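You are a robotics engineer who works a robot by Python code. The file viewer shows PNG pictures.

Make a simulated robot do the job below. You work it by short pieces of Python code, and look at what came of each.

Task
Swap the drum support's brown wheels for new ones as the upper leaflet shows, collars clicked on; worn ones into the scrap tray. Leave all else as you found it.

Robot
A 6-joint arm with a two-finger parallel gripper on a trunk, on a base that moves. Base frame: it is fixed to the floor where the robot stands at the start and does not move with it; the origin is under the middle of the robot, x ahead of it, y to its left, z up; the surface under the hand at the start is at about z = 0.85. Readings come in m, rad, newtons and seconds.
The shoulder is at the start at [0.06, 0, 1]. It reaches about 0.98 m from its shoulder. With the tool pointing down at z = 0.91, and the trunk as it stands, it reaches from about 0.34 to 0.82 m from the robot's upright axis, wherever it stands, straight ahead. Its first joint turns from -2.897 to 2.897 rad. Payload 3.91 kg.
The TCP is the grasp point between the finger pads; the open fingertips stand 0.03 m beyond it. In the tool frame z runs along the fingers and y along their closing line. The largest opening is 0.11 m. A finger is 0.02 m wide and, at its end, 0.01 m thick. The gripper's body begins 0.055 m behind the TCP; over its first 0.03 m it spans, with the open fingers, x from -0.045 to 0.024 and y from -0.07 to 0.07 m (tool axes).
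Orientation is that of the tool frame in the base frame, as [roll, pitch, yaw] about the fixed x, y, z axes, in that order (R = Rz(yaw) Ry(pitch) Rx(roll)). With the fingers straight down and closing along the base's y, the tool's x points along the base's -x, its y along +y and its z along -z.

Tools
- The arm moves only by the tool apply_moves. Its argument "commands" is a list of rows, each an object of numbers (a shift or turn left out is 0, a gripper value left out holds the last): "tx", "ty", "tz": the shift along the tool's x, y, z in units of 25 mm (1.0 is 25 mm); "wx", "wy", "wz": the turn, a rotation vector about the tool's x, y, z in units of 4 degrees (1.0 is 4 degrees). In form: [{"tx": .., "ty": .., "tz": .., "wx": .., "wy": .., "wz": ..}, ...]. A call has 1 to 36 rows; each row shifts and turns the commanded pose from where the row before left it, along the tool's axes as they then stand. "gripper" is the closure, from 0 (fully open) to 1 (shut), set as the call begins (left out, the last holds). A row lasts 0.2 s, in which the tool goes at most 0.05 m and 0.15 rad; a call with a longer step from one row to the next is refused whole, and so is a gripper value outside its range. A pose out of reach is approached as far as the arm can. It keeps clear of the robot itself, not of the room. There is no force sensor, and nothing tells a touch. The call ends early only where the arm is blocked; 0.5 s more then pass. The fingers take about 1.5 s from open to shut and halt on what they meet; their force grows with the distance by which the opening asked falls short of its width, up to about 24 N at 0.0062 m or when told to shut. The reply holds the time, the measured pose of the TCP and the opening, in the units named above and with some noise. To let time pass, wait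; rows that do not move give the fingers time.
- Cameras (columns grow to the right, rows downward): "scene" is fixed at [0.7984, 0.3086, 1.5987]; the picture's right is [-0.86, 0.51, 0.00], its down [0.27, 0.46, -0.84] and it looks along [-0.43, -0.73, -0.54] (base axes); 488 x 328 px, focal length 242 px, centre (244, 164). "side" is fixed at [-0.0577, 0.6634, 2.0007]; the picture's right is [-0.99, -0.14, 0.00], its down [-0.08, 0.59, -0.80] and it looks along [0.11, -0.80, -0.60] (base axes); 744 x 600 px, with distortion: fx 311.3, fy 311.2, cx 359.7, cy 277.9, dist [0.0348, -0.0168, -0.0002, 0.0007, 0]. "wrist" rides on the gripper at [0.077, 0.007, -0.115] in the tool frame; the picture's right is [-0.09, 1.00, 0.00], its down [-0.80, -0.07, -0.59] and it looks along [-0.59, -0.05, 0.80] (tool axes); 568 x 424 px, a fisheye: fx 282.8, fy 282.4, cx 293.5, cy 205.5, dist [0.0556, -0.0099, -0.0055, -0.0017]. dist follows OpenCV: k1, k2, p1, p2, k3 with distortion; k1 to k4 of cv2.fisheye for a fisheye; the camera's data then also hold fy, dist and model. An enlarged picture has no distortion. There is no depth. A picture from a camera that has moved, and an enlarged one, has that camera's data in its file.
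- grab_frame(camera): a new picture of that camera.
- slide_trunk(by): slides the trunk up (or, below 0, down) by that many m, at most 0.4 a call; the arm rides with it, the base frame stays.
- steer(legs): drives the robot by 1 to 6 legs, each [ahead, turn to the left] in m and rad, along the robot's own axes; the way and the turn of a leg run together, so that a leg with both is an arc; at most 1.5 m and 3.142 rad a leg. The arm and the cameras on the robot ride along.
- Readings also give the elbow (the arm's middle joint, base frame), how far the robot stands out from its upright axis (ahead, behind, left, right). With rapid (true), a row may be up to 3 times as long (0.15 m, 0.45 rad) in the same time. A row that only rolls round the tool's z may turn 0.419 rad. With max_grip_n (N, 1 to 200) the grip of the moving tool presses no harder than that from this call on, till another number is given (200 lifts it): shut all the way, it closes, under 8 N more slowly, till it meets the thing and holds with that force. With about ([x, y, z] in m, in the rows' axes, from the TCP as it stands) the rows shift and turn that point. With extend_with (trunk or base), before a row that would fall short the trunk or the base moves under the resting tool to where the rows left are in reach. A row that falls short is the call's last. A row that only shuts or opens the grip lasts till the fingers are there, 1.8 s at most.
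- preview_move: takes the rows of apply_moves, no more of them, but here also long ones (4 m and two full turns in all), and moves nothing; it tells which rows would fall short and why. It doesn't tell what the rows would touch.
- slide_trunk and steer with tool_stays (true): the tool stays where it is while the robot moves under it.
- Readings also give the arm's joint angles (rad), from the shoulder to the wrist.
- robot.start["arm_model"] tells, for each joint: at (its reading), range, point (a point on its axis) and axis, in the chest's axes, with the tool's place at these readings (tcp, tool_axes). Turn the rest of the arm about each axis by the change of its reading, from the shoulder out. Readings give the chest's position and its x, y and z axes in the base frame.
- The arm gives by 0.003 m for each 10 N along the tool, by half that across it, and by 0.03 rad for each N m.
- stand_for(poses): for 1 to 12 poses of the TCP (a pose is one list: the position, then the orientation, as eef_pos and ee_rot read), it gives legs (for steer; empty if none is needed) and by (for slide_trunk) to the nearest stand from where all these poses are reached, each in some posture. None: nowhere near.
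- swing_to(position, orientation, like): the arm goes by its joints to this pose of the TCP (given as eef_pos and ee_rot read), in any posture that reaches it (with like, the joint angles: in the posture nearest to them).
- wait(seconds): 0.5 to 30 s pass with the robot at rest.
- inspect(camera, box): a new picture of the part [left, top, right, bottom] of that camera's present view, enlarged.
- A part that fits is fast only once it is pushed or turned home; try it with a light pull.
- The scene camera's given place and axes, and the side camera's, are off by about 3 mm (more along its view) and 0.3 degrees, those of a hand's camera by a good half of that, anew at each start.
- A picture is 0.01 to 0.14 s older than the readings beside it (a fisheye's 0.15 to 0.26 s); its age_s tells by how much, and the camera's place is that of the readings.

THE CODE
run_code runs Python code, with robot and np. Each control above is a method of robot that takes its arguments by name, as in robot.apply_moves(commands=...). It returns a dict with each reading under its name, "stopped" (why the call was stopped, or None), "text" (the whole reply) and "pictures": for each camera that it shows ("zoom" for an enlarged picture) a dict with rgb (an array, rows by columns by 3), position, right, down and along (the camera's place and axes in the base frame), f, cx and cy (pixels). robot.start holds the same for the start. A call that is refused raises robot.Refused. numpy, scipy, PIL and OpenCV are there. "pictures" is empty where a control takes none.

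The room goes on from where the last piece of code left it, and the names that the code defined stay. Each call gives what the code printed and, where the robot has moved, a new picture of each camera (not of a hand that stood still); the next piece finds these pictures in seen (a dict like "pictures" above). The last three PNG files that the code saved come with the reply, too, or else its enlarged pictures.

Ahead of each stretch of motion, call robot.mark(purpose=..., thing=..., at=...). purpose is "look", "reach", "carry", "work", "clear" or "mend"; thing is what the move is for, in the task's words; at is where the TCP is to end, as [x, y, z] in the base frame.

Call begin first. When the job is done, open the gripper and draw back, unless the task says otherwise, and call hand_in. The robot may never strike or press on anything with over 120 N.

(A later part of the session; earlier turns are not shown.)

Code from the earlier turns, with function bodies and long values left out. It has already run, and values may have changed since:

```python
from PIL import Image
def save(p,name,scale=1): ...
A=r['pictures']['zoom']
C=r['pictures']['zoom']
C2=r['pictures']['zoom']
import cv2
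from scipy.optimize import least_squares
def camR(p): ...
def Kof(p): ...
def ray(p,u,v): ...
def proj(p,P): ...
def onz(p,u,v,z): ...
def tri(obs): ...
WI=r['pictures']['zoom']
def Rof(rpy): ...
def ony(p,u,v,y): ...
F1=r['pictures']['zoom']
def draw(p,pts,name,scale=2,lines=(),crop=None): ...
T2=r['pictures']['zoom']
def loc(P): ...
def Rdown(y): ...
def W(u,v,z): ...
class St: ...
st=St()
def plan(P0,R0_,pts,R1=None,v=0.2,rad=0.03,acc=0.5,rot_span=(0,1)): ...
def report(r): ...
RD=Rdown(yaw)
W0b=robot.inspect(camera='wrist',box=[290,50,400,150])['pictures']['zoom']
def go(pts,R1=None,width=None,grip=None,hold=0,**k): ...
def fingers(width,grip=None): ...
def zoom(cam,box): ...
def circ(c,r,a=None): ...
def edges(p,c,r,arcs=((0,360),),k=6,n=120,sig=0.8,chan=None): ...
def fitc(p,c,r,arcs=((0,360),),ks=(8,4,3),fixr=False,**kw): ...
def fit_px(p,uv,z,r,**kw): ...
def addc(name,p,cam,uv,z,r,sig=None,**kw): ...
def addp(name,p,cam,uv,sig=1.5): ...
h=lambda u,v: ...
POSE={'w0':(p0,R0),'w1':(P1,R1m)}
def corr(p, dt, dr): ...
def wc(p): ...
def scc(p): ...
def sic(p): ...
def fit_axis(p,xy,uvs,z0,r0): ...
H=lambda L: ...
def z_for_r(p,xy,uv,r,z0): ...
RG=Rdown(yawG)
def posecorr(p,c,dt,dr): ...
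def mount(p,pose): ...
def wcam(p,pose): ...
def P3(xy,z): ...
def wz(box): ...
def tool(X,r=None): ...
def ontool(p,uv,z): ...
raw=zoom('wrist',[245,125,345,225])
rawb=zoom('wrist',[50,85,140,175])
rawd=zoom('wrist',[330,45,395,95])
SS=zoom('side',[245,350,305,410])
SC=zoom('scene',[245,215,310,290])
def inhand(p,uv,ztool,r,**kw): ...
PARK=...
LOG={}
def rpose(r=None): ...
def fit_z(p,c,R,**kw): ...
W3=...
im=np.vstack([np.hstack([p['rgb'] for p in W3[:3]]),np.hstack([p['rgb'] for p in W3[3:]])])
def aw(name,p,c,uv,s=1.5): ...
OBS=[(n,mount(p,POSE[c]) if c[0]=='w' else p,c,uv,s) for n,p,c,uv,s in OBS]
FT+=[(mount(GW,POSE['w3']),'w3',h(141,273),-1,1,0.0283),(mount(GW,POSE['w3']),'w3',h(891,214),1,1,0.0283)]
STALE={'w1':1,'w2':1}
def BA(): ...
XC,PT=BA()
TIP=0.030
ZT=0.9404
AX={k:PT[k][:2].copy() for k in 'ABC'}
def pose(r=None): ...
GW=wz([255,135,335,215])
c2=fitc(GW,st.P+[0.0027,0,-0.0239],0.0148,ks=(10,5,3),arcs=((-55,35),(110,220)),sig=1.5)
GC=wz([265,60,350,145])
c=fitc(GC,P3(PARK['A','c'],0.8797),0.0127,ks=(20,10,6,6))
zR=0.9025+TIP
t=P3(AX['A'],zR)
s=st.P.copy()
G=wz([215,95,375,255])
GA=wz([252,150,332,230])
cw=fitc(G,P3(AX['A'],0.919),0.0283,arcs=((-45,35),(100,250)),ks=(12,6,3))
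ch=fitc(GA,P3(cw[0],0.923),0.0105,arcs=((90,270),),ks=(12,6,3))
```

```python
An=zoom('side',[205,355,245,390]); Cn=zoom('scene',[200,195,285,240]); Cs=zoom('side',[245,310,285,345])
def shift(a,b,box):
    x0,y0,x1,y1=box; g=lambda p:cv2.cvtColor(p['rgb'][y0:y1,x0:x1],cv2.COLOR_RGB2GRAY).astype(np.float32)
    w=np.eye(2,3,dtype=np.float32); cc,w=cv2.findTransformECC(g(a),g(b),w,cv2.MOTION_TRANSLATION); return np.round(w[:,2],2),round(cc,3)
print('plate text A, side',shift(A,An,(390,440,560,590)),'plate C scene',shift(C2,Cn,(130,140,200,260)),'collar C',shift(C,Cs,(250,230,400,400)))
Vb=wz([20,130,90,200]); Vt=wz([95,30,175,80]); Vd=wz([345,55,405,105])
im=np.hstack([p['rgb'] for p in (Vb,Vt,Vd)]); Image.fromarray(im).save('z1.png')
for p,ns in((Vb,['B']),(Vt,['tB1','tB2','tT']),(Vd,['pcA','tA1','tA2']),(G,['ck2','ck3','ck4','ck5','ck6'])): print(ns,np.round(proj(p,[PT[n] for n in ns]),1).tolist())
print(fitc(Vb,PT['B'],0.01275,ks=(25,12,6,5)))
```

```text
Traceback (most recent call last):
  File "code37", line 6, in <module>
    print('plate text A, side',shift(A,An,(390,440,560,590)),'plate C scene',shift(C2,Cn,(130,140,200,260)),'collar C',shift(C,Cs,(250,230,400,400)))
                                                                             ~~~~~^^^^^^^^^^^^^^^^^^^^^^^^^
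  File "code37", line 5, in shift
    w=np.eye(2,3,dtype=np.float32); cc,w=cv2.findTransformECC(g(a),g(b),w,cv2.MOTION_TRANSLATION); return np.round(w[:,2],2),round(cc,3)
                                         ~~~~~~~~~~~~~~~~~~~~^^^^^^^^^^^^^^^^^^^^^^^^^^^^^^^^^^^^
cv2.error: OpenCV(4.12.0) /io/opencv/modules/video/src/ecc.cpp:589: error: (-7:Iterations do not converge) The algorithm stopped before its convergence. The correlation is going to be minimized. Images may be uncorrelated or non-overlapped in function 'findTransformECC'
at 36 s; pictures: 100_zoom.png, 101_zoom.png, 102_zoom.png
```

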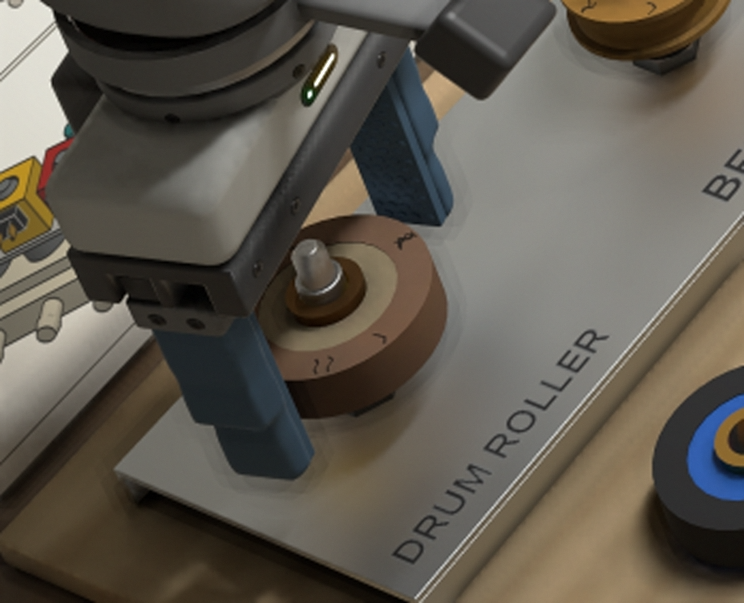

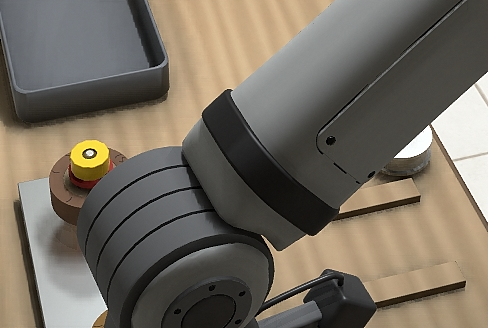

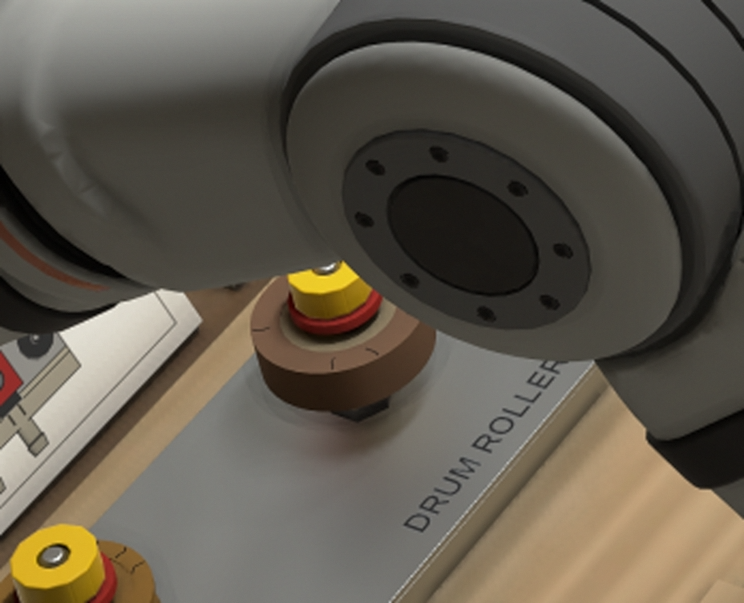

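```python
print('plate text A, side',shift(A,An,(390,440,560,590)), 'B text',shift(A,An,(690,120,744,210)))
print('C text',shift(C,Cs,(400,440,490,545)))
Vb=wz([20,130,90,200]); Vt=wz([95,30,175,80]); Vd=wz([345,55,405,105])
im=np.hstack([p['rgb'] for p in (Vb,Vt,Vd)]); Image.fromarray(im).save('z1.png')
for p,ns in((Vb,['B']),(Vt,['tB1','tB2','tT']),(Vd,['pcA','tA1','tA2']),(G,['ck2','ck3','ck4','ck5','ck6'])): print(ns,np.round(proj(p,[PT[n] for n in ns]),1).tolist())
print(fitc(Vb,PT['B'],0.01275,ks=(25,12,6,5)))
for uv in [(687,416),(807,519),(824,553),(310,518),(395,883)]: print(onz(G,*h(*uv),0.919))
```

```text
plate text A, side (array([-4.75,  2.65], dtype=float32), 0.427) B text (array([-7.1,  0.9], dtype=float32), 0.981)
C text (array([-3.89,  1.78], dtype=float32), 0.989)
['B'] [[270.8, 324.6]]
['tB1', 'tB2', 'tT'] [[420.9, 272.6], [433.4, 365.6], [124.4, 306.5]]
['pcA', 'tA1', 'tA2'] [[441.6, 192.7], [292.3, 290.7], [255.9, 404.9]]
['ck2', 'ck3', 'ck4', 'ck5', 'ck6'] [[338.7, 196.3], [399.1, 247.3], [408.7, 265.2], [150.5, 248.7], [194.9, 433.4]]
(array([ 0.5801, -0.193 ,  0.9403]), np.float64(0.012819582331034857), 0.8206685713799574, 120)
[ 0.5957 -0.0511  0.919 ]
[ 0.605  -0.0423  0.919 ]
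[ 0.608 -0.041  0.919]
[ 0.6019 -0.08    0.919 ]
[ 0.638  -0.0783  0.919 ]
at 36 s; pictures: z1.png
```

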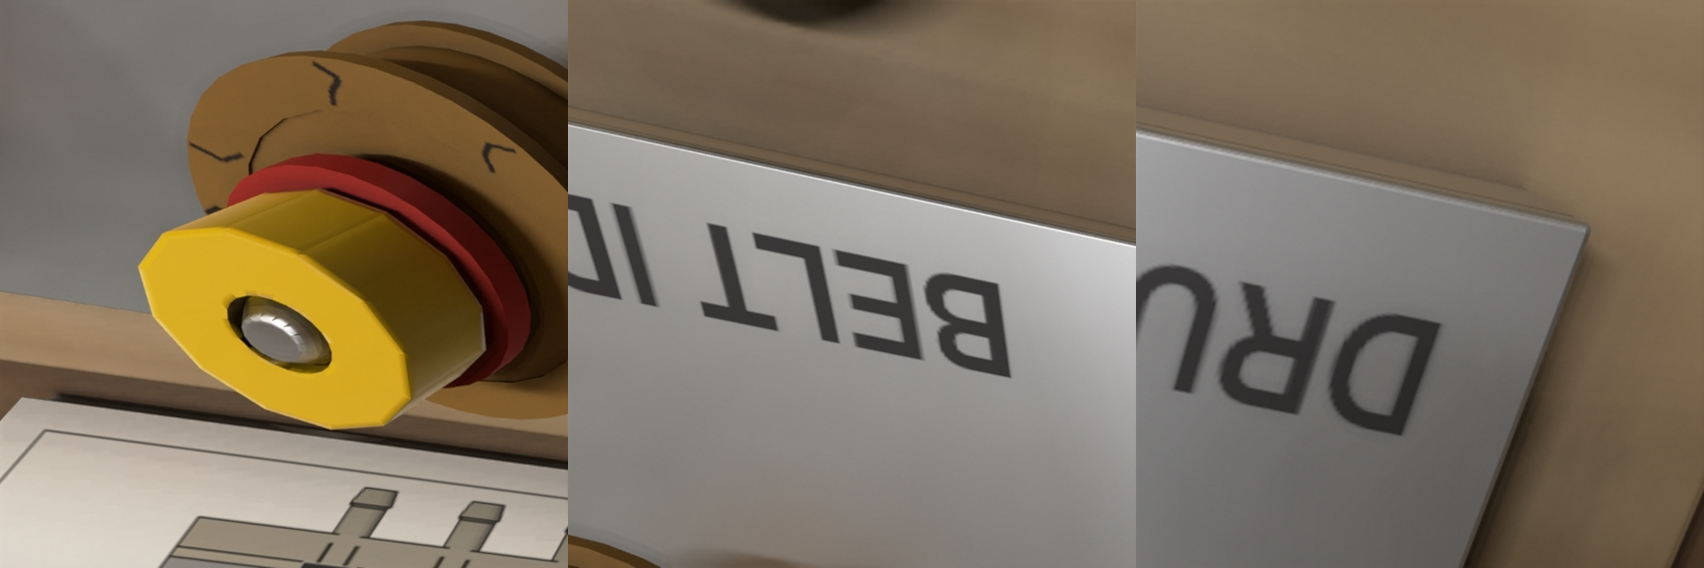

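```python
AX['A']=np.array([0.6152,-0.0621]); AX['B']=np.array([0.5802,-0.1929]); AX['C']=AX['B']*2-AX['A']
t2=scc(T2); f1=sic(F1)
print(tri([(t2,*h(626,457)),(f1,*h(1045,462))]), tri([(t2,*h(628,515)),(f1,*h(1062,570))]))
for uv in [(303,196),(318,187),(515,158),(528,166),(630,446),(618,459),(385,502),(366,492)]:
    print(uv,loc(onz(t2,*h(*uv),0.892)))
for uv in [(322,243),(515,210),(610,455)]: print('floor',loc(onz(t2,*h(*uv),0.865)))
t=P3(AX['A'],zR)
robot.mark(purpose='reach',thing='worn left wheel',at=t.tolist())
r=go([t],width=0.066,v=0.02)
r=fingers(0.0)
```

```text
(array([ 0.4354, -0.4282,  0.8907]), [0.0006, 0.0006]) (array([ 0.436 , -0.428 ,  0.8581]), [0.0013, 0.0013])
(303, 196) [ 0.0334 -0.5029  0.892 ]
(318, 187) [ 0.0251 -0.5088  0.892 ]
(515, 158) [-0.0768 -0.5069  0.892 ]
(528, 166) [-0.0818 -0.4977  0.892 ]
(630, 446) [-0.0818 -0.268   0.892 ]
(618, 459) [-0.0748 -0.261   0.892 ]
(385, 502) [ 0.0275 -0.2618  0.892 ]
(366, 492) [ 0.0345 -0.2704  0.892 ]
floor [ 0.0272 -0.4975  0.865 ]
floor [-0.0736 -0.4988  0.865 ]
floor [-0.078  -0.2953  0.865 ]
t 36.4 pos [ 0.6163 -0.0634  0.9302] err mm [ 1.1 -1.3 -2.3] rot err mrad [-0.6 -1.  -2.4] w 0.0662 stopped None chest z 0.9987
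t 37.5 pos [ 0.6161 -0.0639  0.9318] err mm [ 0.9 -1.8 -0.7] rot err mrad [-0.6  1.  -0.4] w 0.0558 stopped None chest z 0.9987
at 38 s; pictures: scene, wrist, side
```

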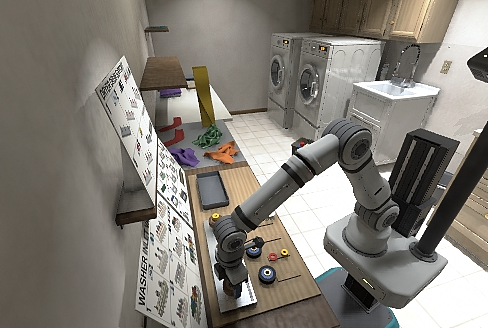

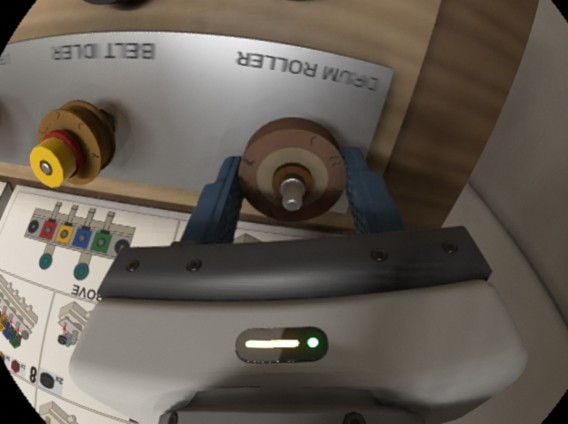

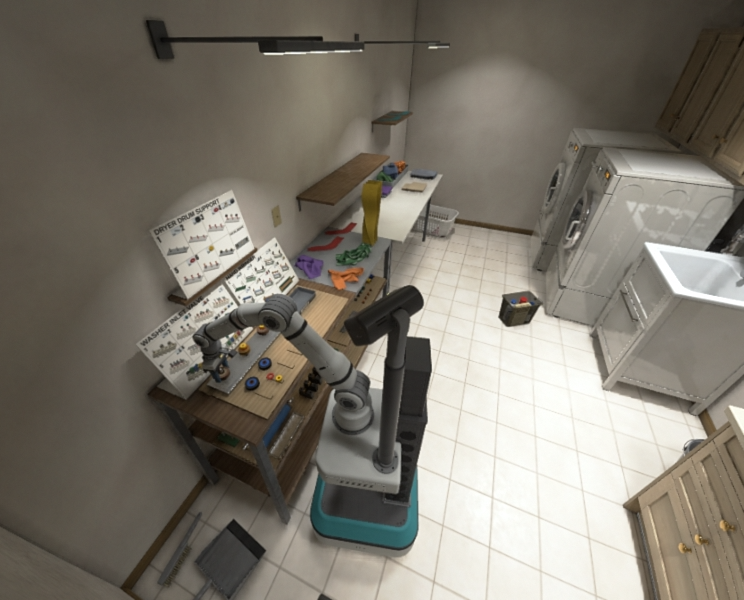

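```python
ZF=0.865
t=W(-0.040,-0.449,ZF+0.0355+0.0003)
robot.mark(purpose='carry',thing='worn left wheel',at=t.tolist())
s=st.P.copy()
pts=[s+[0,0,0.03],s+[0,0,0.075],W(-0.03,-0.25,1.005),t+[0,0,0.075],t+[0,0,0.008],t]
kw=dict(v=[0.05,0.1,0.22,0.22,0.12,0.03],rad=[0.002,0.02,0.08,0.035,0.002])
print(robot.preview_move(commands=plan(st.P,st.R,pts,None,**kw)[0])['text'])
r=go(pts,hold=3,**kw)
G=wz([170,60,420,250]); save(G,'z1.png',2); save(zoom('scene',[190,165,245,215]),'z2.png',2); A5=zoom('side',[205,355,245,390]); save(A5,'z3.png')
```

```text
every row is in reach
t 42.8 pos [ 0.4268 -0.6182  0.901 ] err mm [ 0.8 -0.9  0.2] rot err mrad [-0.6  1.  -0.4] w 0.0558 stopped None chest z 0.9987
at 43 s; pictures: scene, wrist, side, z1.png, z2.png, z3.png
```

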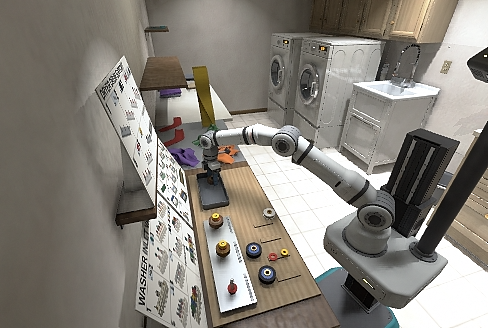

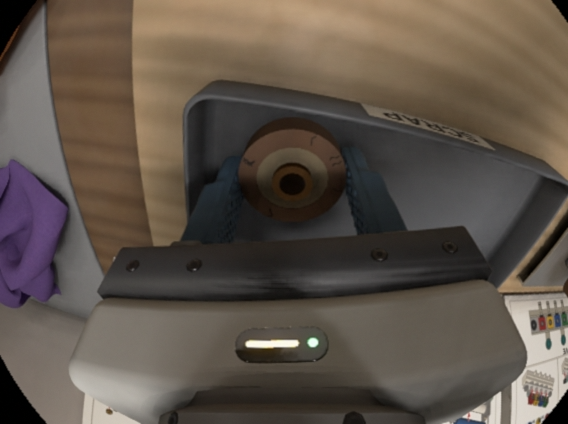

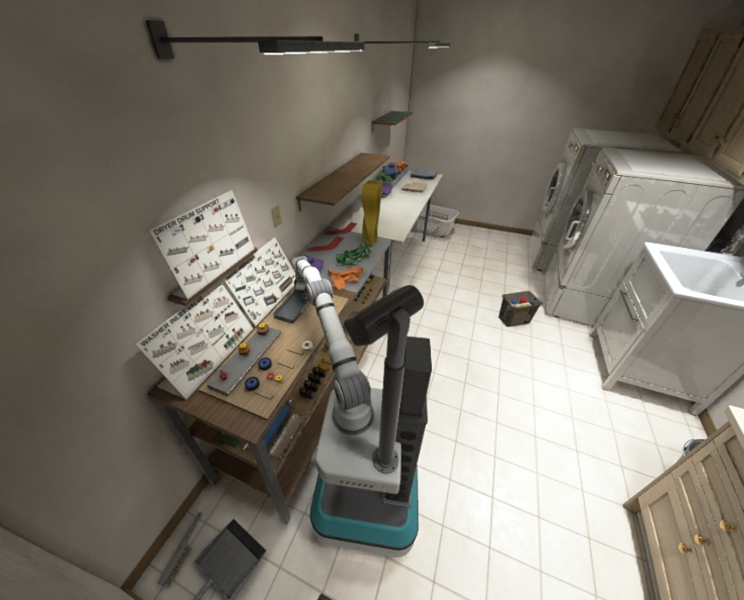

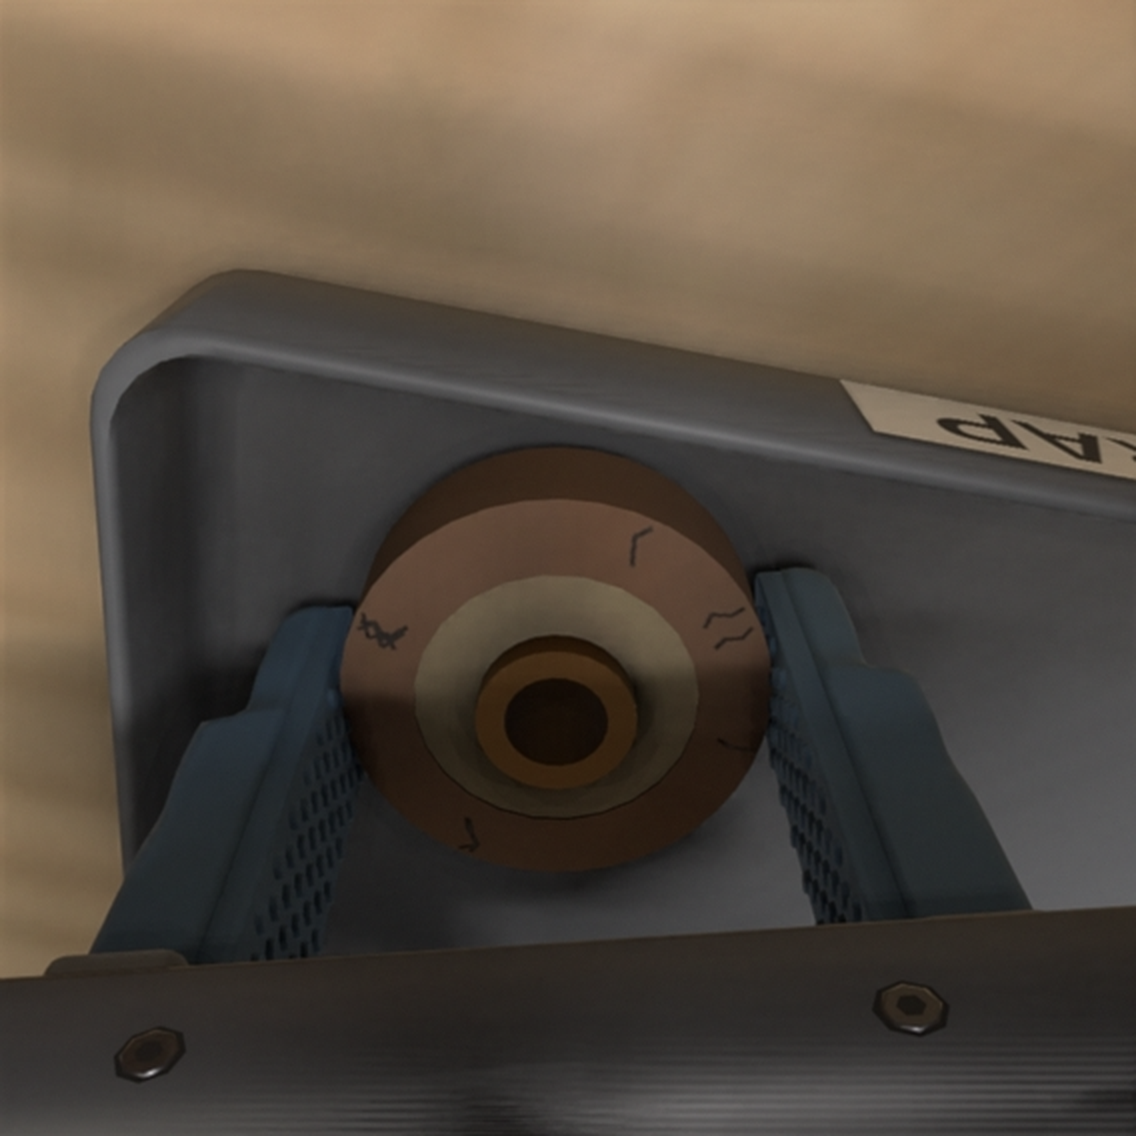

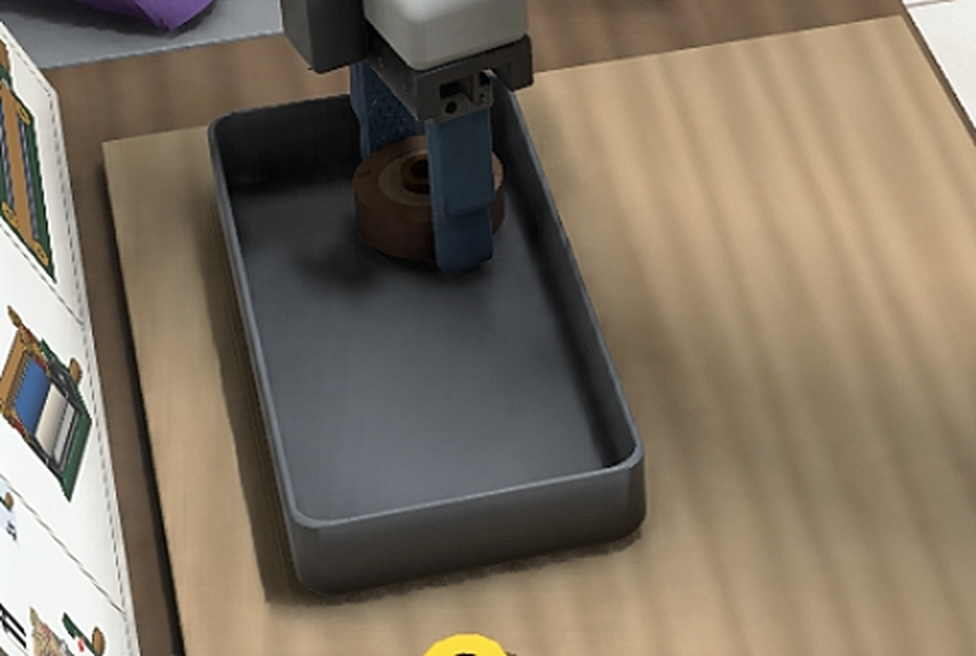

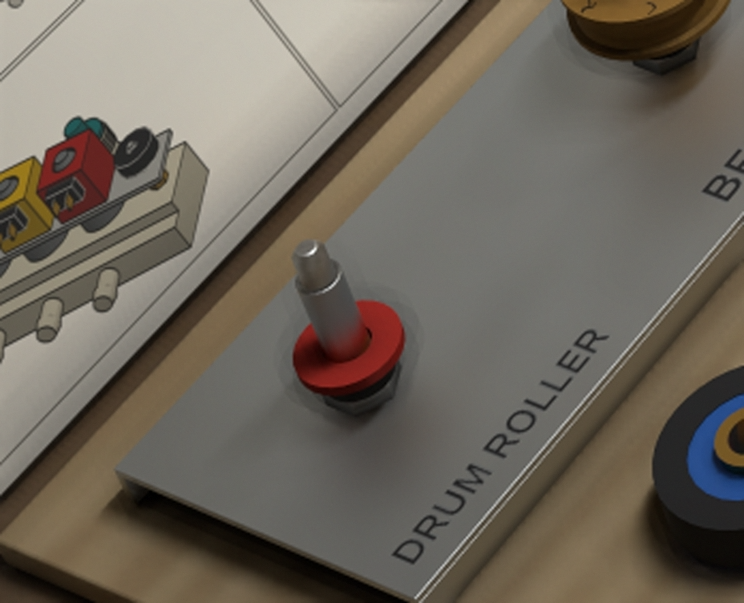

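```python
print(loc(onz(G,*h(118,440),0.892)),loc(onz(G,*h(135,800),0.892)),loc(st.P))
robot.mark(purpose='clear',thing='worn left wheel',at=(st.P+[0,0,0.06]).tolist())
r=fingers(0.066)
zN=0.898
t=P3(PT['N2'],zN); s=st.P.copy()
robot.mark(purpose='reach',thing='new wheel for the left axle',at=t.tolist())
r=go([s+[0,0,0.065],W(-0.115,-0.30,0.965),t+[0,0,0.065],t+[0,0,0.012],t],v=[0.12,0.22,0.22,0.1,0.04],rad=[0.03,0.08,0.03,0.002],hold=3) if False else None
r=go([s+[0,0,0.062],W(-0.115,-0.30,0.965)],v=[0.12,0.22],rad=0.03) if False else None
pts=[s+[0,0,0.065],W(-0.115,-0.30,0.965),t+[0,0,0.065],t+[0,0,0.012],t]
r=go(pts,width=0.072,v=[0.12,0.22,0.22,0.1,0.04],rad=[0.03,0.08,0.03,0.002],hold=3)
G=wz([215,95,375,255]); save(G,'z1.png',2)
GA=wz([248,135,338,225]); save(GA,'z2.png',2); save(zoom('scene',[190,165,245,215]),'z3.png',1)
cw=fitc(GA,P3(PT['N2'],0.8835),0.0185,ks=(16,6,3),chan=(1,0,-1)); print(cw,tool(cw[0])*1e3)
ch=fitc(GA,P3(cw[0],0.8875),0.0105,ks=(8,4,3),chan=(-1,0,0.5)); print(ch,tool(ch[0])*1e3)
```

```text
[-0.0685 -0.503   0.892 ] [-0.0185 -0.5036  0.892 ] [-0.04   -0.449   0.9008]
t 43.6 pos [ 0.4248 -0.618   0.9007] err mm [-1.2 -0.7 -0.1] rot err mrad [-0.6  1.  -0.4] w 0.0657 stopped None chest z 0.9988
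t 48.5 pos [ 0.4925 -0.0554  0.8977] err mm [ 1.1 -0.4 -0.3] rot err mrad [-0.6  1.  -0.4] w 0.0717 stopped None chest z 0.9987
(array([ 0.4901, -0.0551,  0.8835]), np.float64(0.018708915002792308), 0.5221432059078409, 120) [ 1.2931 -0.1035 14.5   ]
(array([ 0.4903, -0.0551,  0.8875]), np.float64(0.010492177807957009), 0.19385046715493437, 120) [ 1.0963 -0.1339 10.5   ]
at 49 s; pictures: scene, wrist, side, z1.png, z2.png, z3.png
```

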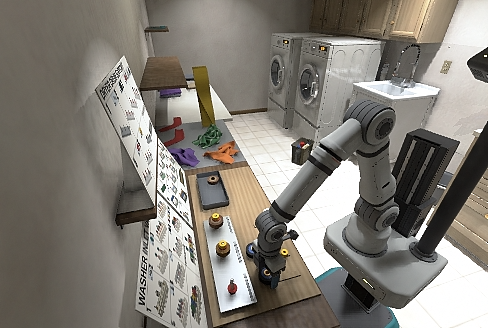

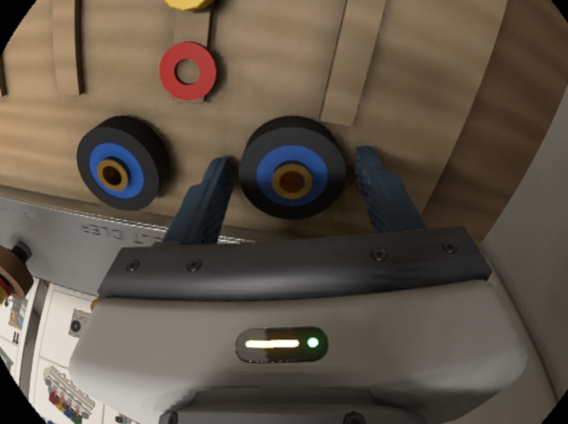

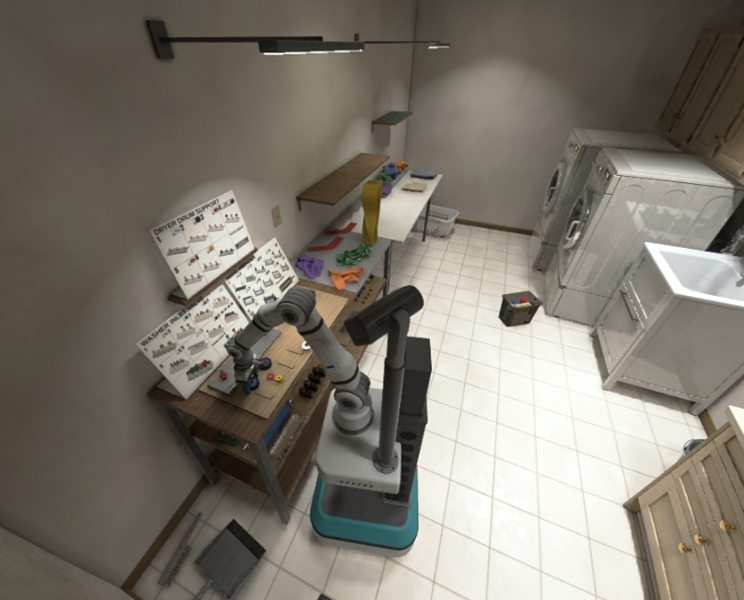

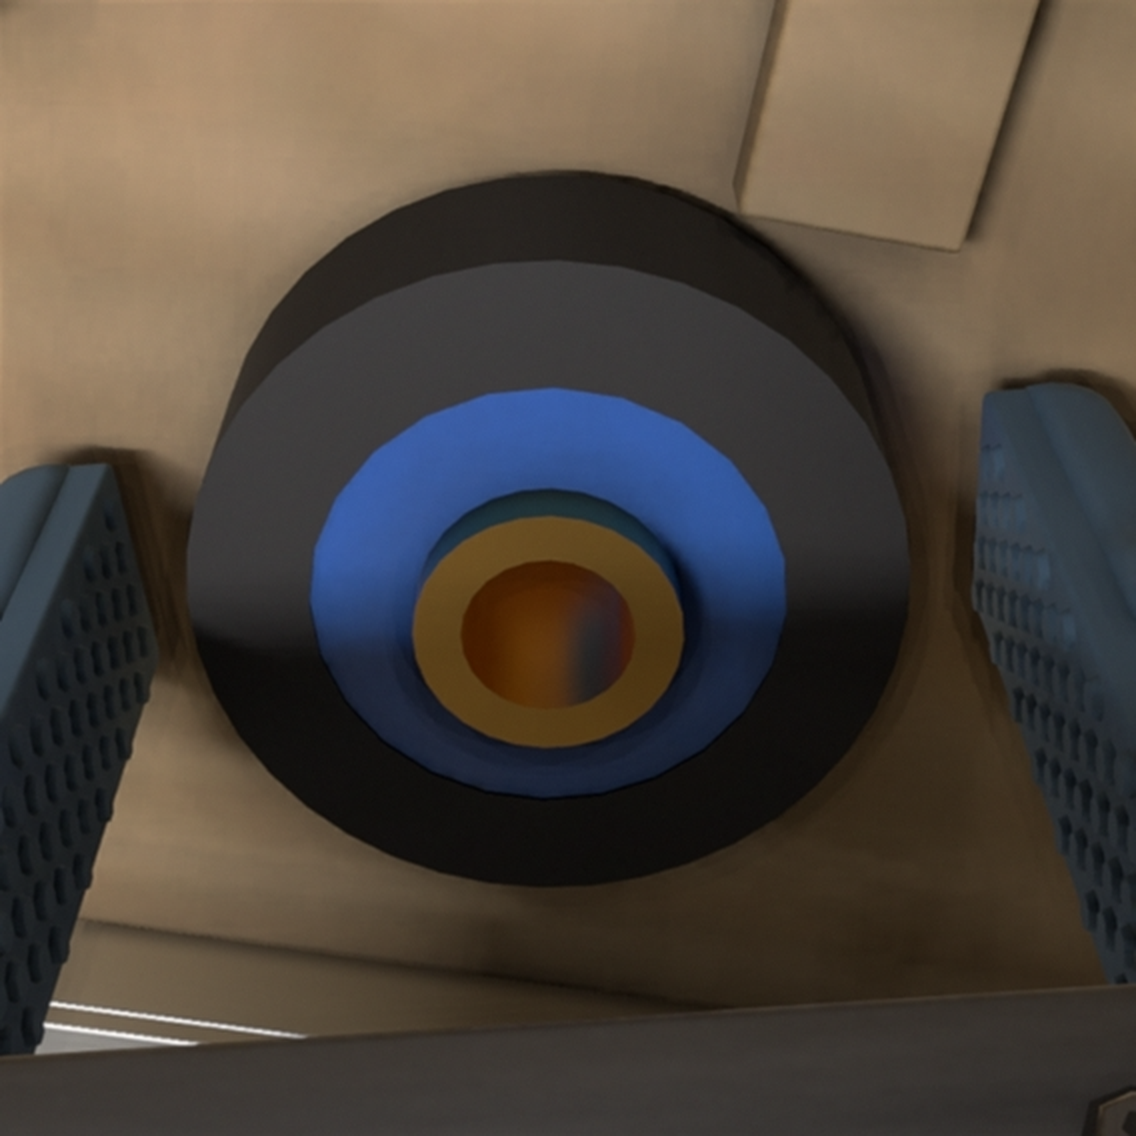

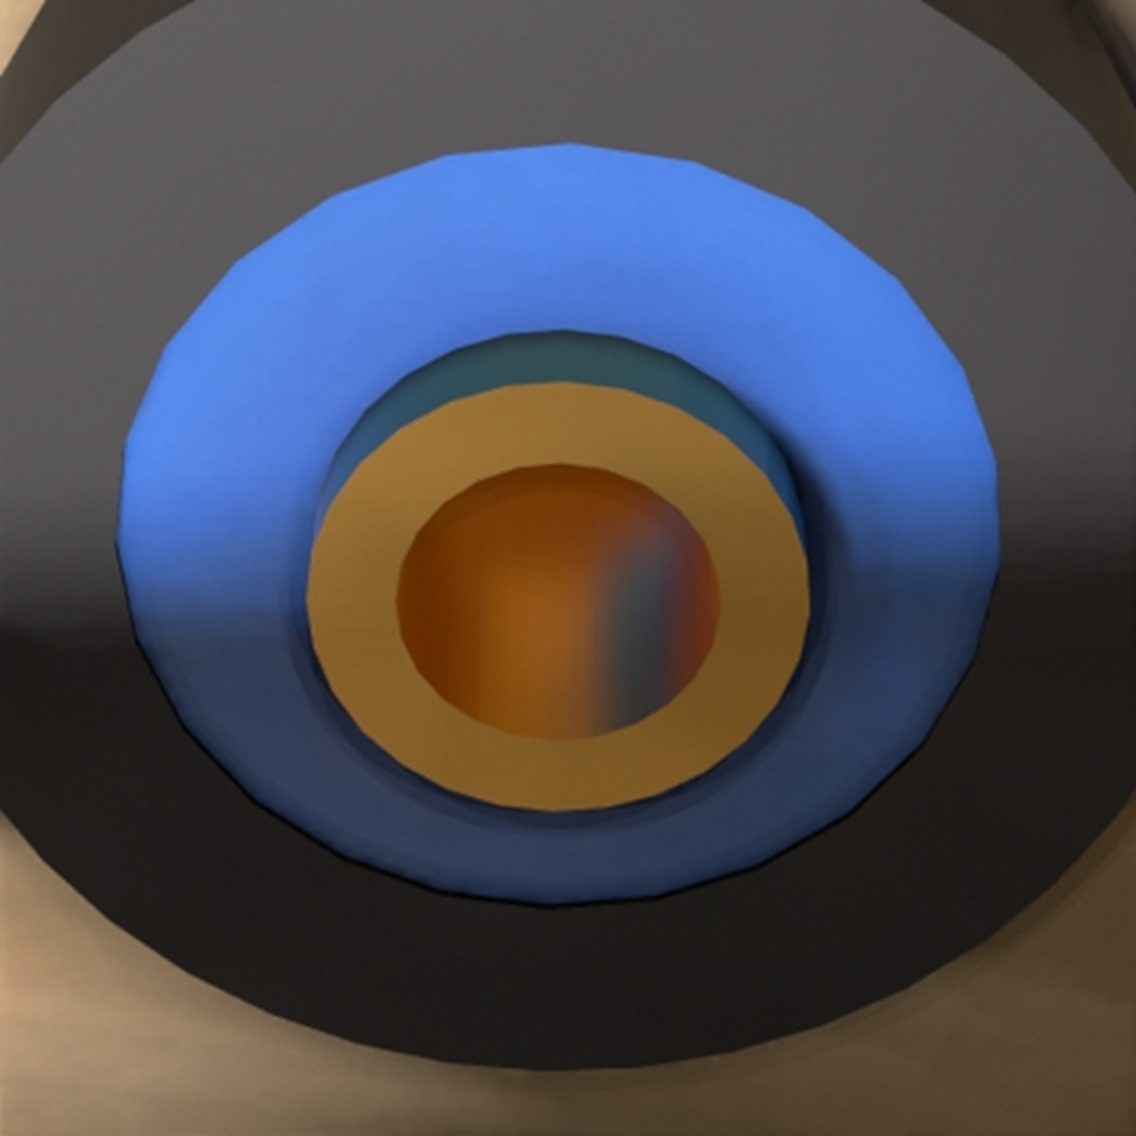

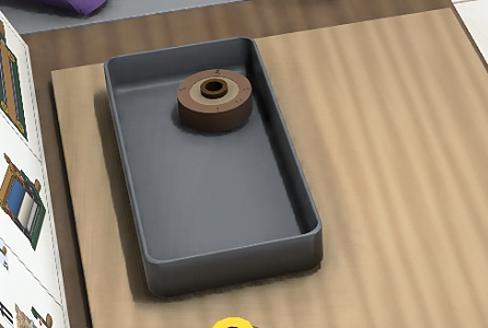

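```python
co=fitc(G,P3(ch[0],0.8835),0.0285,arcs=((-45,35),(100,250)),ks=(10,5,3)); print(co,tool(co[0])*1e3)
r=fingers(0.0); assert 0.053<r['gripper_width']<0.059
off=np.array([-0.001,0.0])   # wheel centre minus TCP, base axes
zh=ZT+0.0365+0.007
t=P3(AX['A']-off,zh); s=st.P.copy()
robot.mark(purpose='carry',thing='new wheel for the left axle',at=P3(t,0.9335).tolist())
r=go([s+[0,0,0.01],s+[0,0,0.075],P3(t[:2]*0.75+0.25*s[:2],zh+0.014),P3(t,zh+0.012),t],v=[0.06,0.15,0.18,0.12,0.05],rad=[0.002,0.04,0.02,0.01],hold=3)
G=wz([200,50,400,250]); save(G,'z1.png',2)
GA=wz([248,135,338,225])
cw=fitc(GA,st.P+[-0.001,0,-0.0145],0.0187,ks=(16,6,3),chan=(1,0,-1)); print(cw,tool(cw[0])*1e3)
ch=fitc(GA,P3(cw[0],st.P[2]-0.0105),0.0105,ks=(8,4,3),chan=(-1,0,0.5)); print(ch,tool(ch[0])*1e3)
Vb=wz([65,85,145,165]); print('B',fitc(Vb,P3(AX['B'],ZT),0.01275,ks=(25,12,6,5)),AX['B'])
A6=zoom('side',[203,345,243,385]); save(A6,'z2.png'); save(zoom('scene',[205,260,265,300]),'z3.png',2)
```

```text
(array([ 0.4903, -0.0551,  0.8835]), np.float64(0.028477031126055683), 0.1276348901236969, 75) [ 1.1652 -0.1236 14.5   ]
t 49.6 pos [ 0.4927 -0.0553  0.8976] err mm [ 1.3 -0.3 -0.4] rot err mrad [-0.6  1.  -0.4] w 0.0557 stopped None chest z 0.9987
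t 52.1 pos [ 0.6164 -0.0634  0.9843] err mm [ 0.2 -1.3  0.4] rot err mrad [-0.6  1.  -0.4] w 0.0557 stopped None chest z 0.9987
(array([ 0.6149, -0.0621,  0.9694]), np.float64(0.018718571276565975), 0.5191841492544879, 120) [ 1.3419 -0.0123 14.5   ]
(array([ 0.6151, -0.0621,  0.9734]), np.float64(0.010495100866459025), 0.18424171676218265, 120) [ 1.1451 -0.036  10.5   ]
B (array([ 0.5798, -0.1924,  0.9404]), np.float64(0.01271488259519837), 0.6313213667268245, 119) [ 0.5802 -0.1929]
at 52 s; pictures: scene, wrist, side, z1.png, z2.png, z3.png
```

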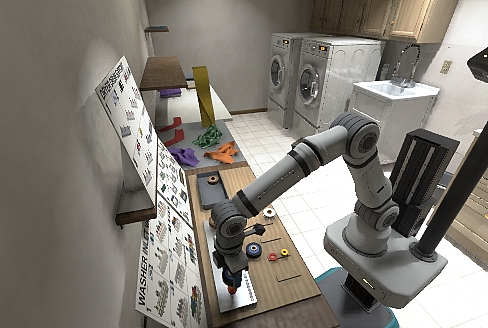

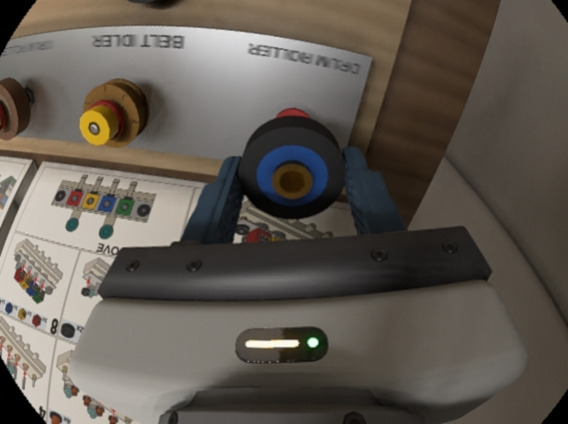

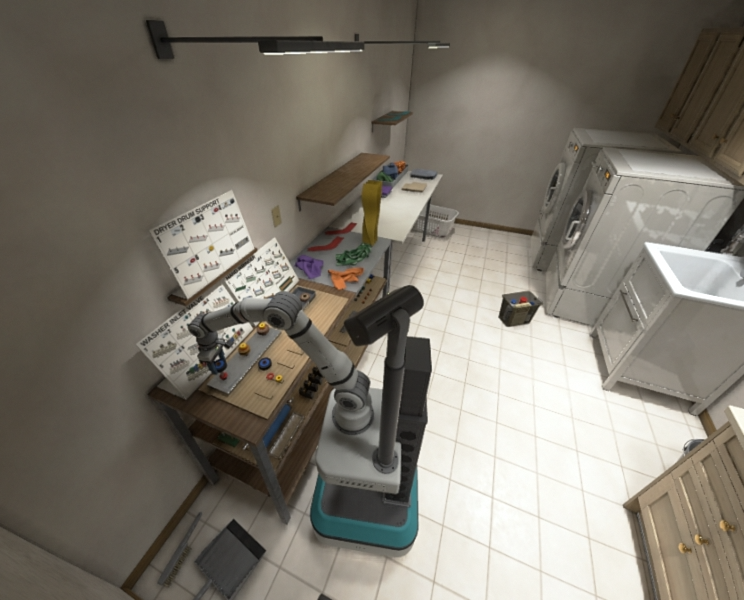

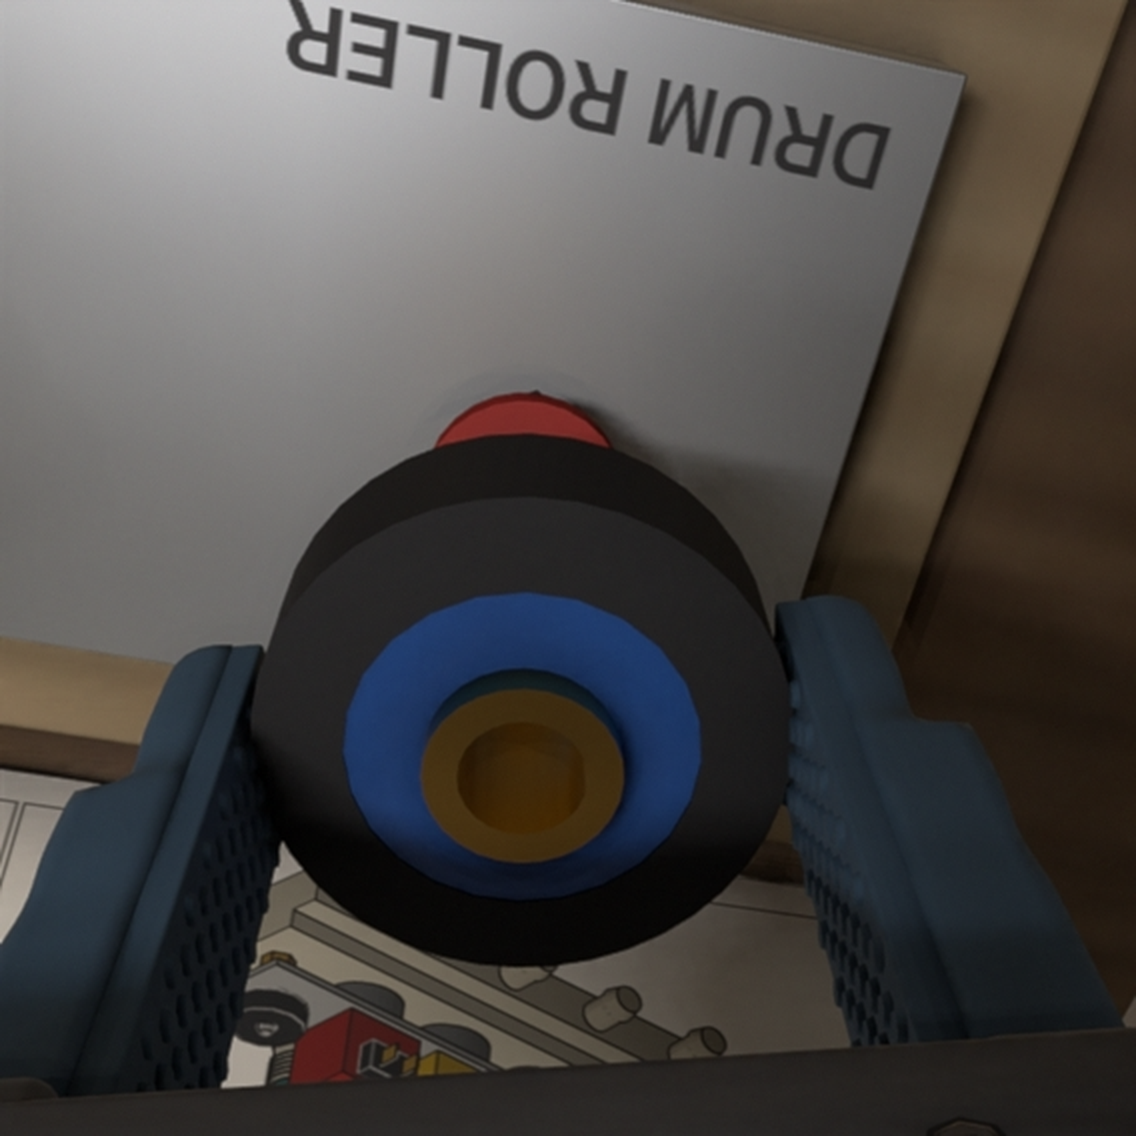

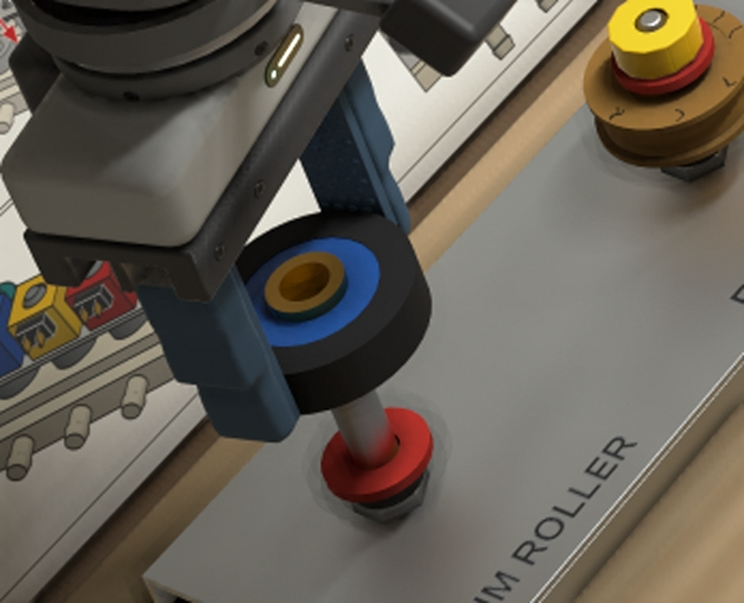

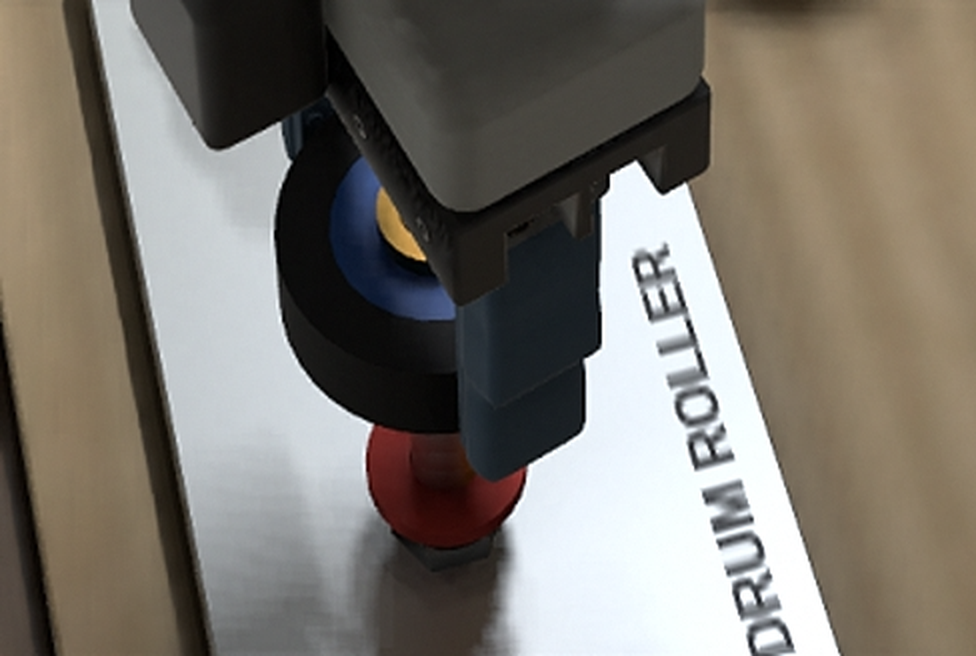

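```python
t=P3(st.P,0.9335)
r=go([P3(t,0.957),t+[0,0,0.005],t],v=[0.035,0.04,0.02],rad=0.001,hold=3)
G=wz([215,95,375,255]); save(G,'z1.png',2)
GA=wz([248,135,338,225])
ch=fitc(GA,P3(AX['A'],st.P[2]-0.0105),0.0105,arcs=((60,300),),ks=(12,4,3),chan=(-1,0,0.5)); print(ch,tool(ch[0])*1e3)
A7=zoom('side',[205,355,245,390]); save(A7,'z2.png'); print(shift(A5,A7,(440,330,620,540)))
```

```text
t 54.4 pos [ 0.6174 -0.0634  0.9332] err mm [ 1.2 -1.3 -0.3] rot err mrad [-0.6  1.  -0.4] w 0.0557 stopped None chest z 0.9988
(array([ 0.6151, -0.0621,  0.923 ]), np.float64(0.010497374726564136), 0.21481569227286096, 80) [ 1.1433 -0.0383 10.5   ]
(array([ 0.1 , -0.03], dtype=float32), 0.927)
at 54 s; pictures: scene, wrist, side, z1.png, z2.png
```

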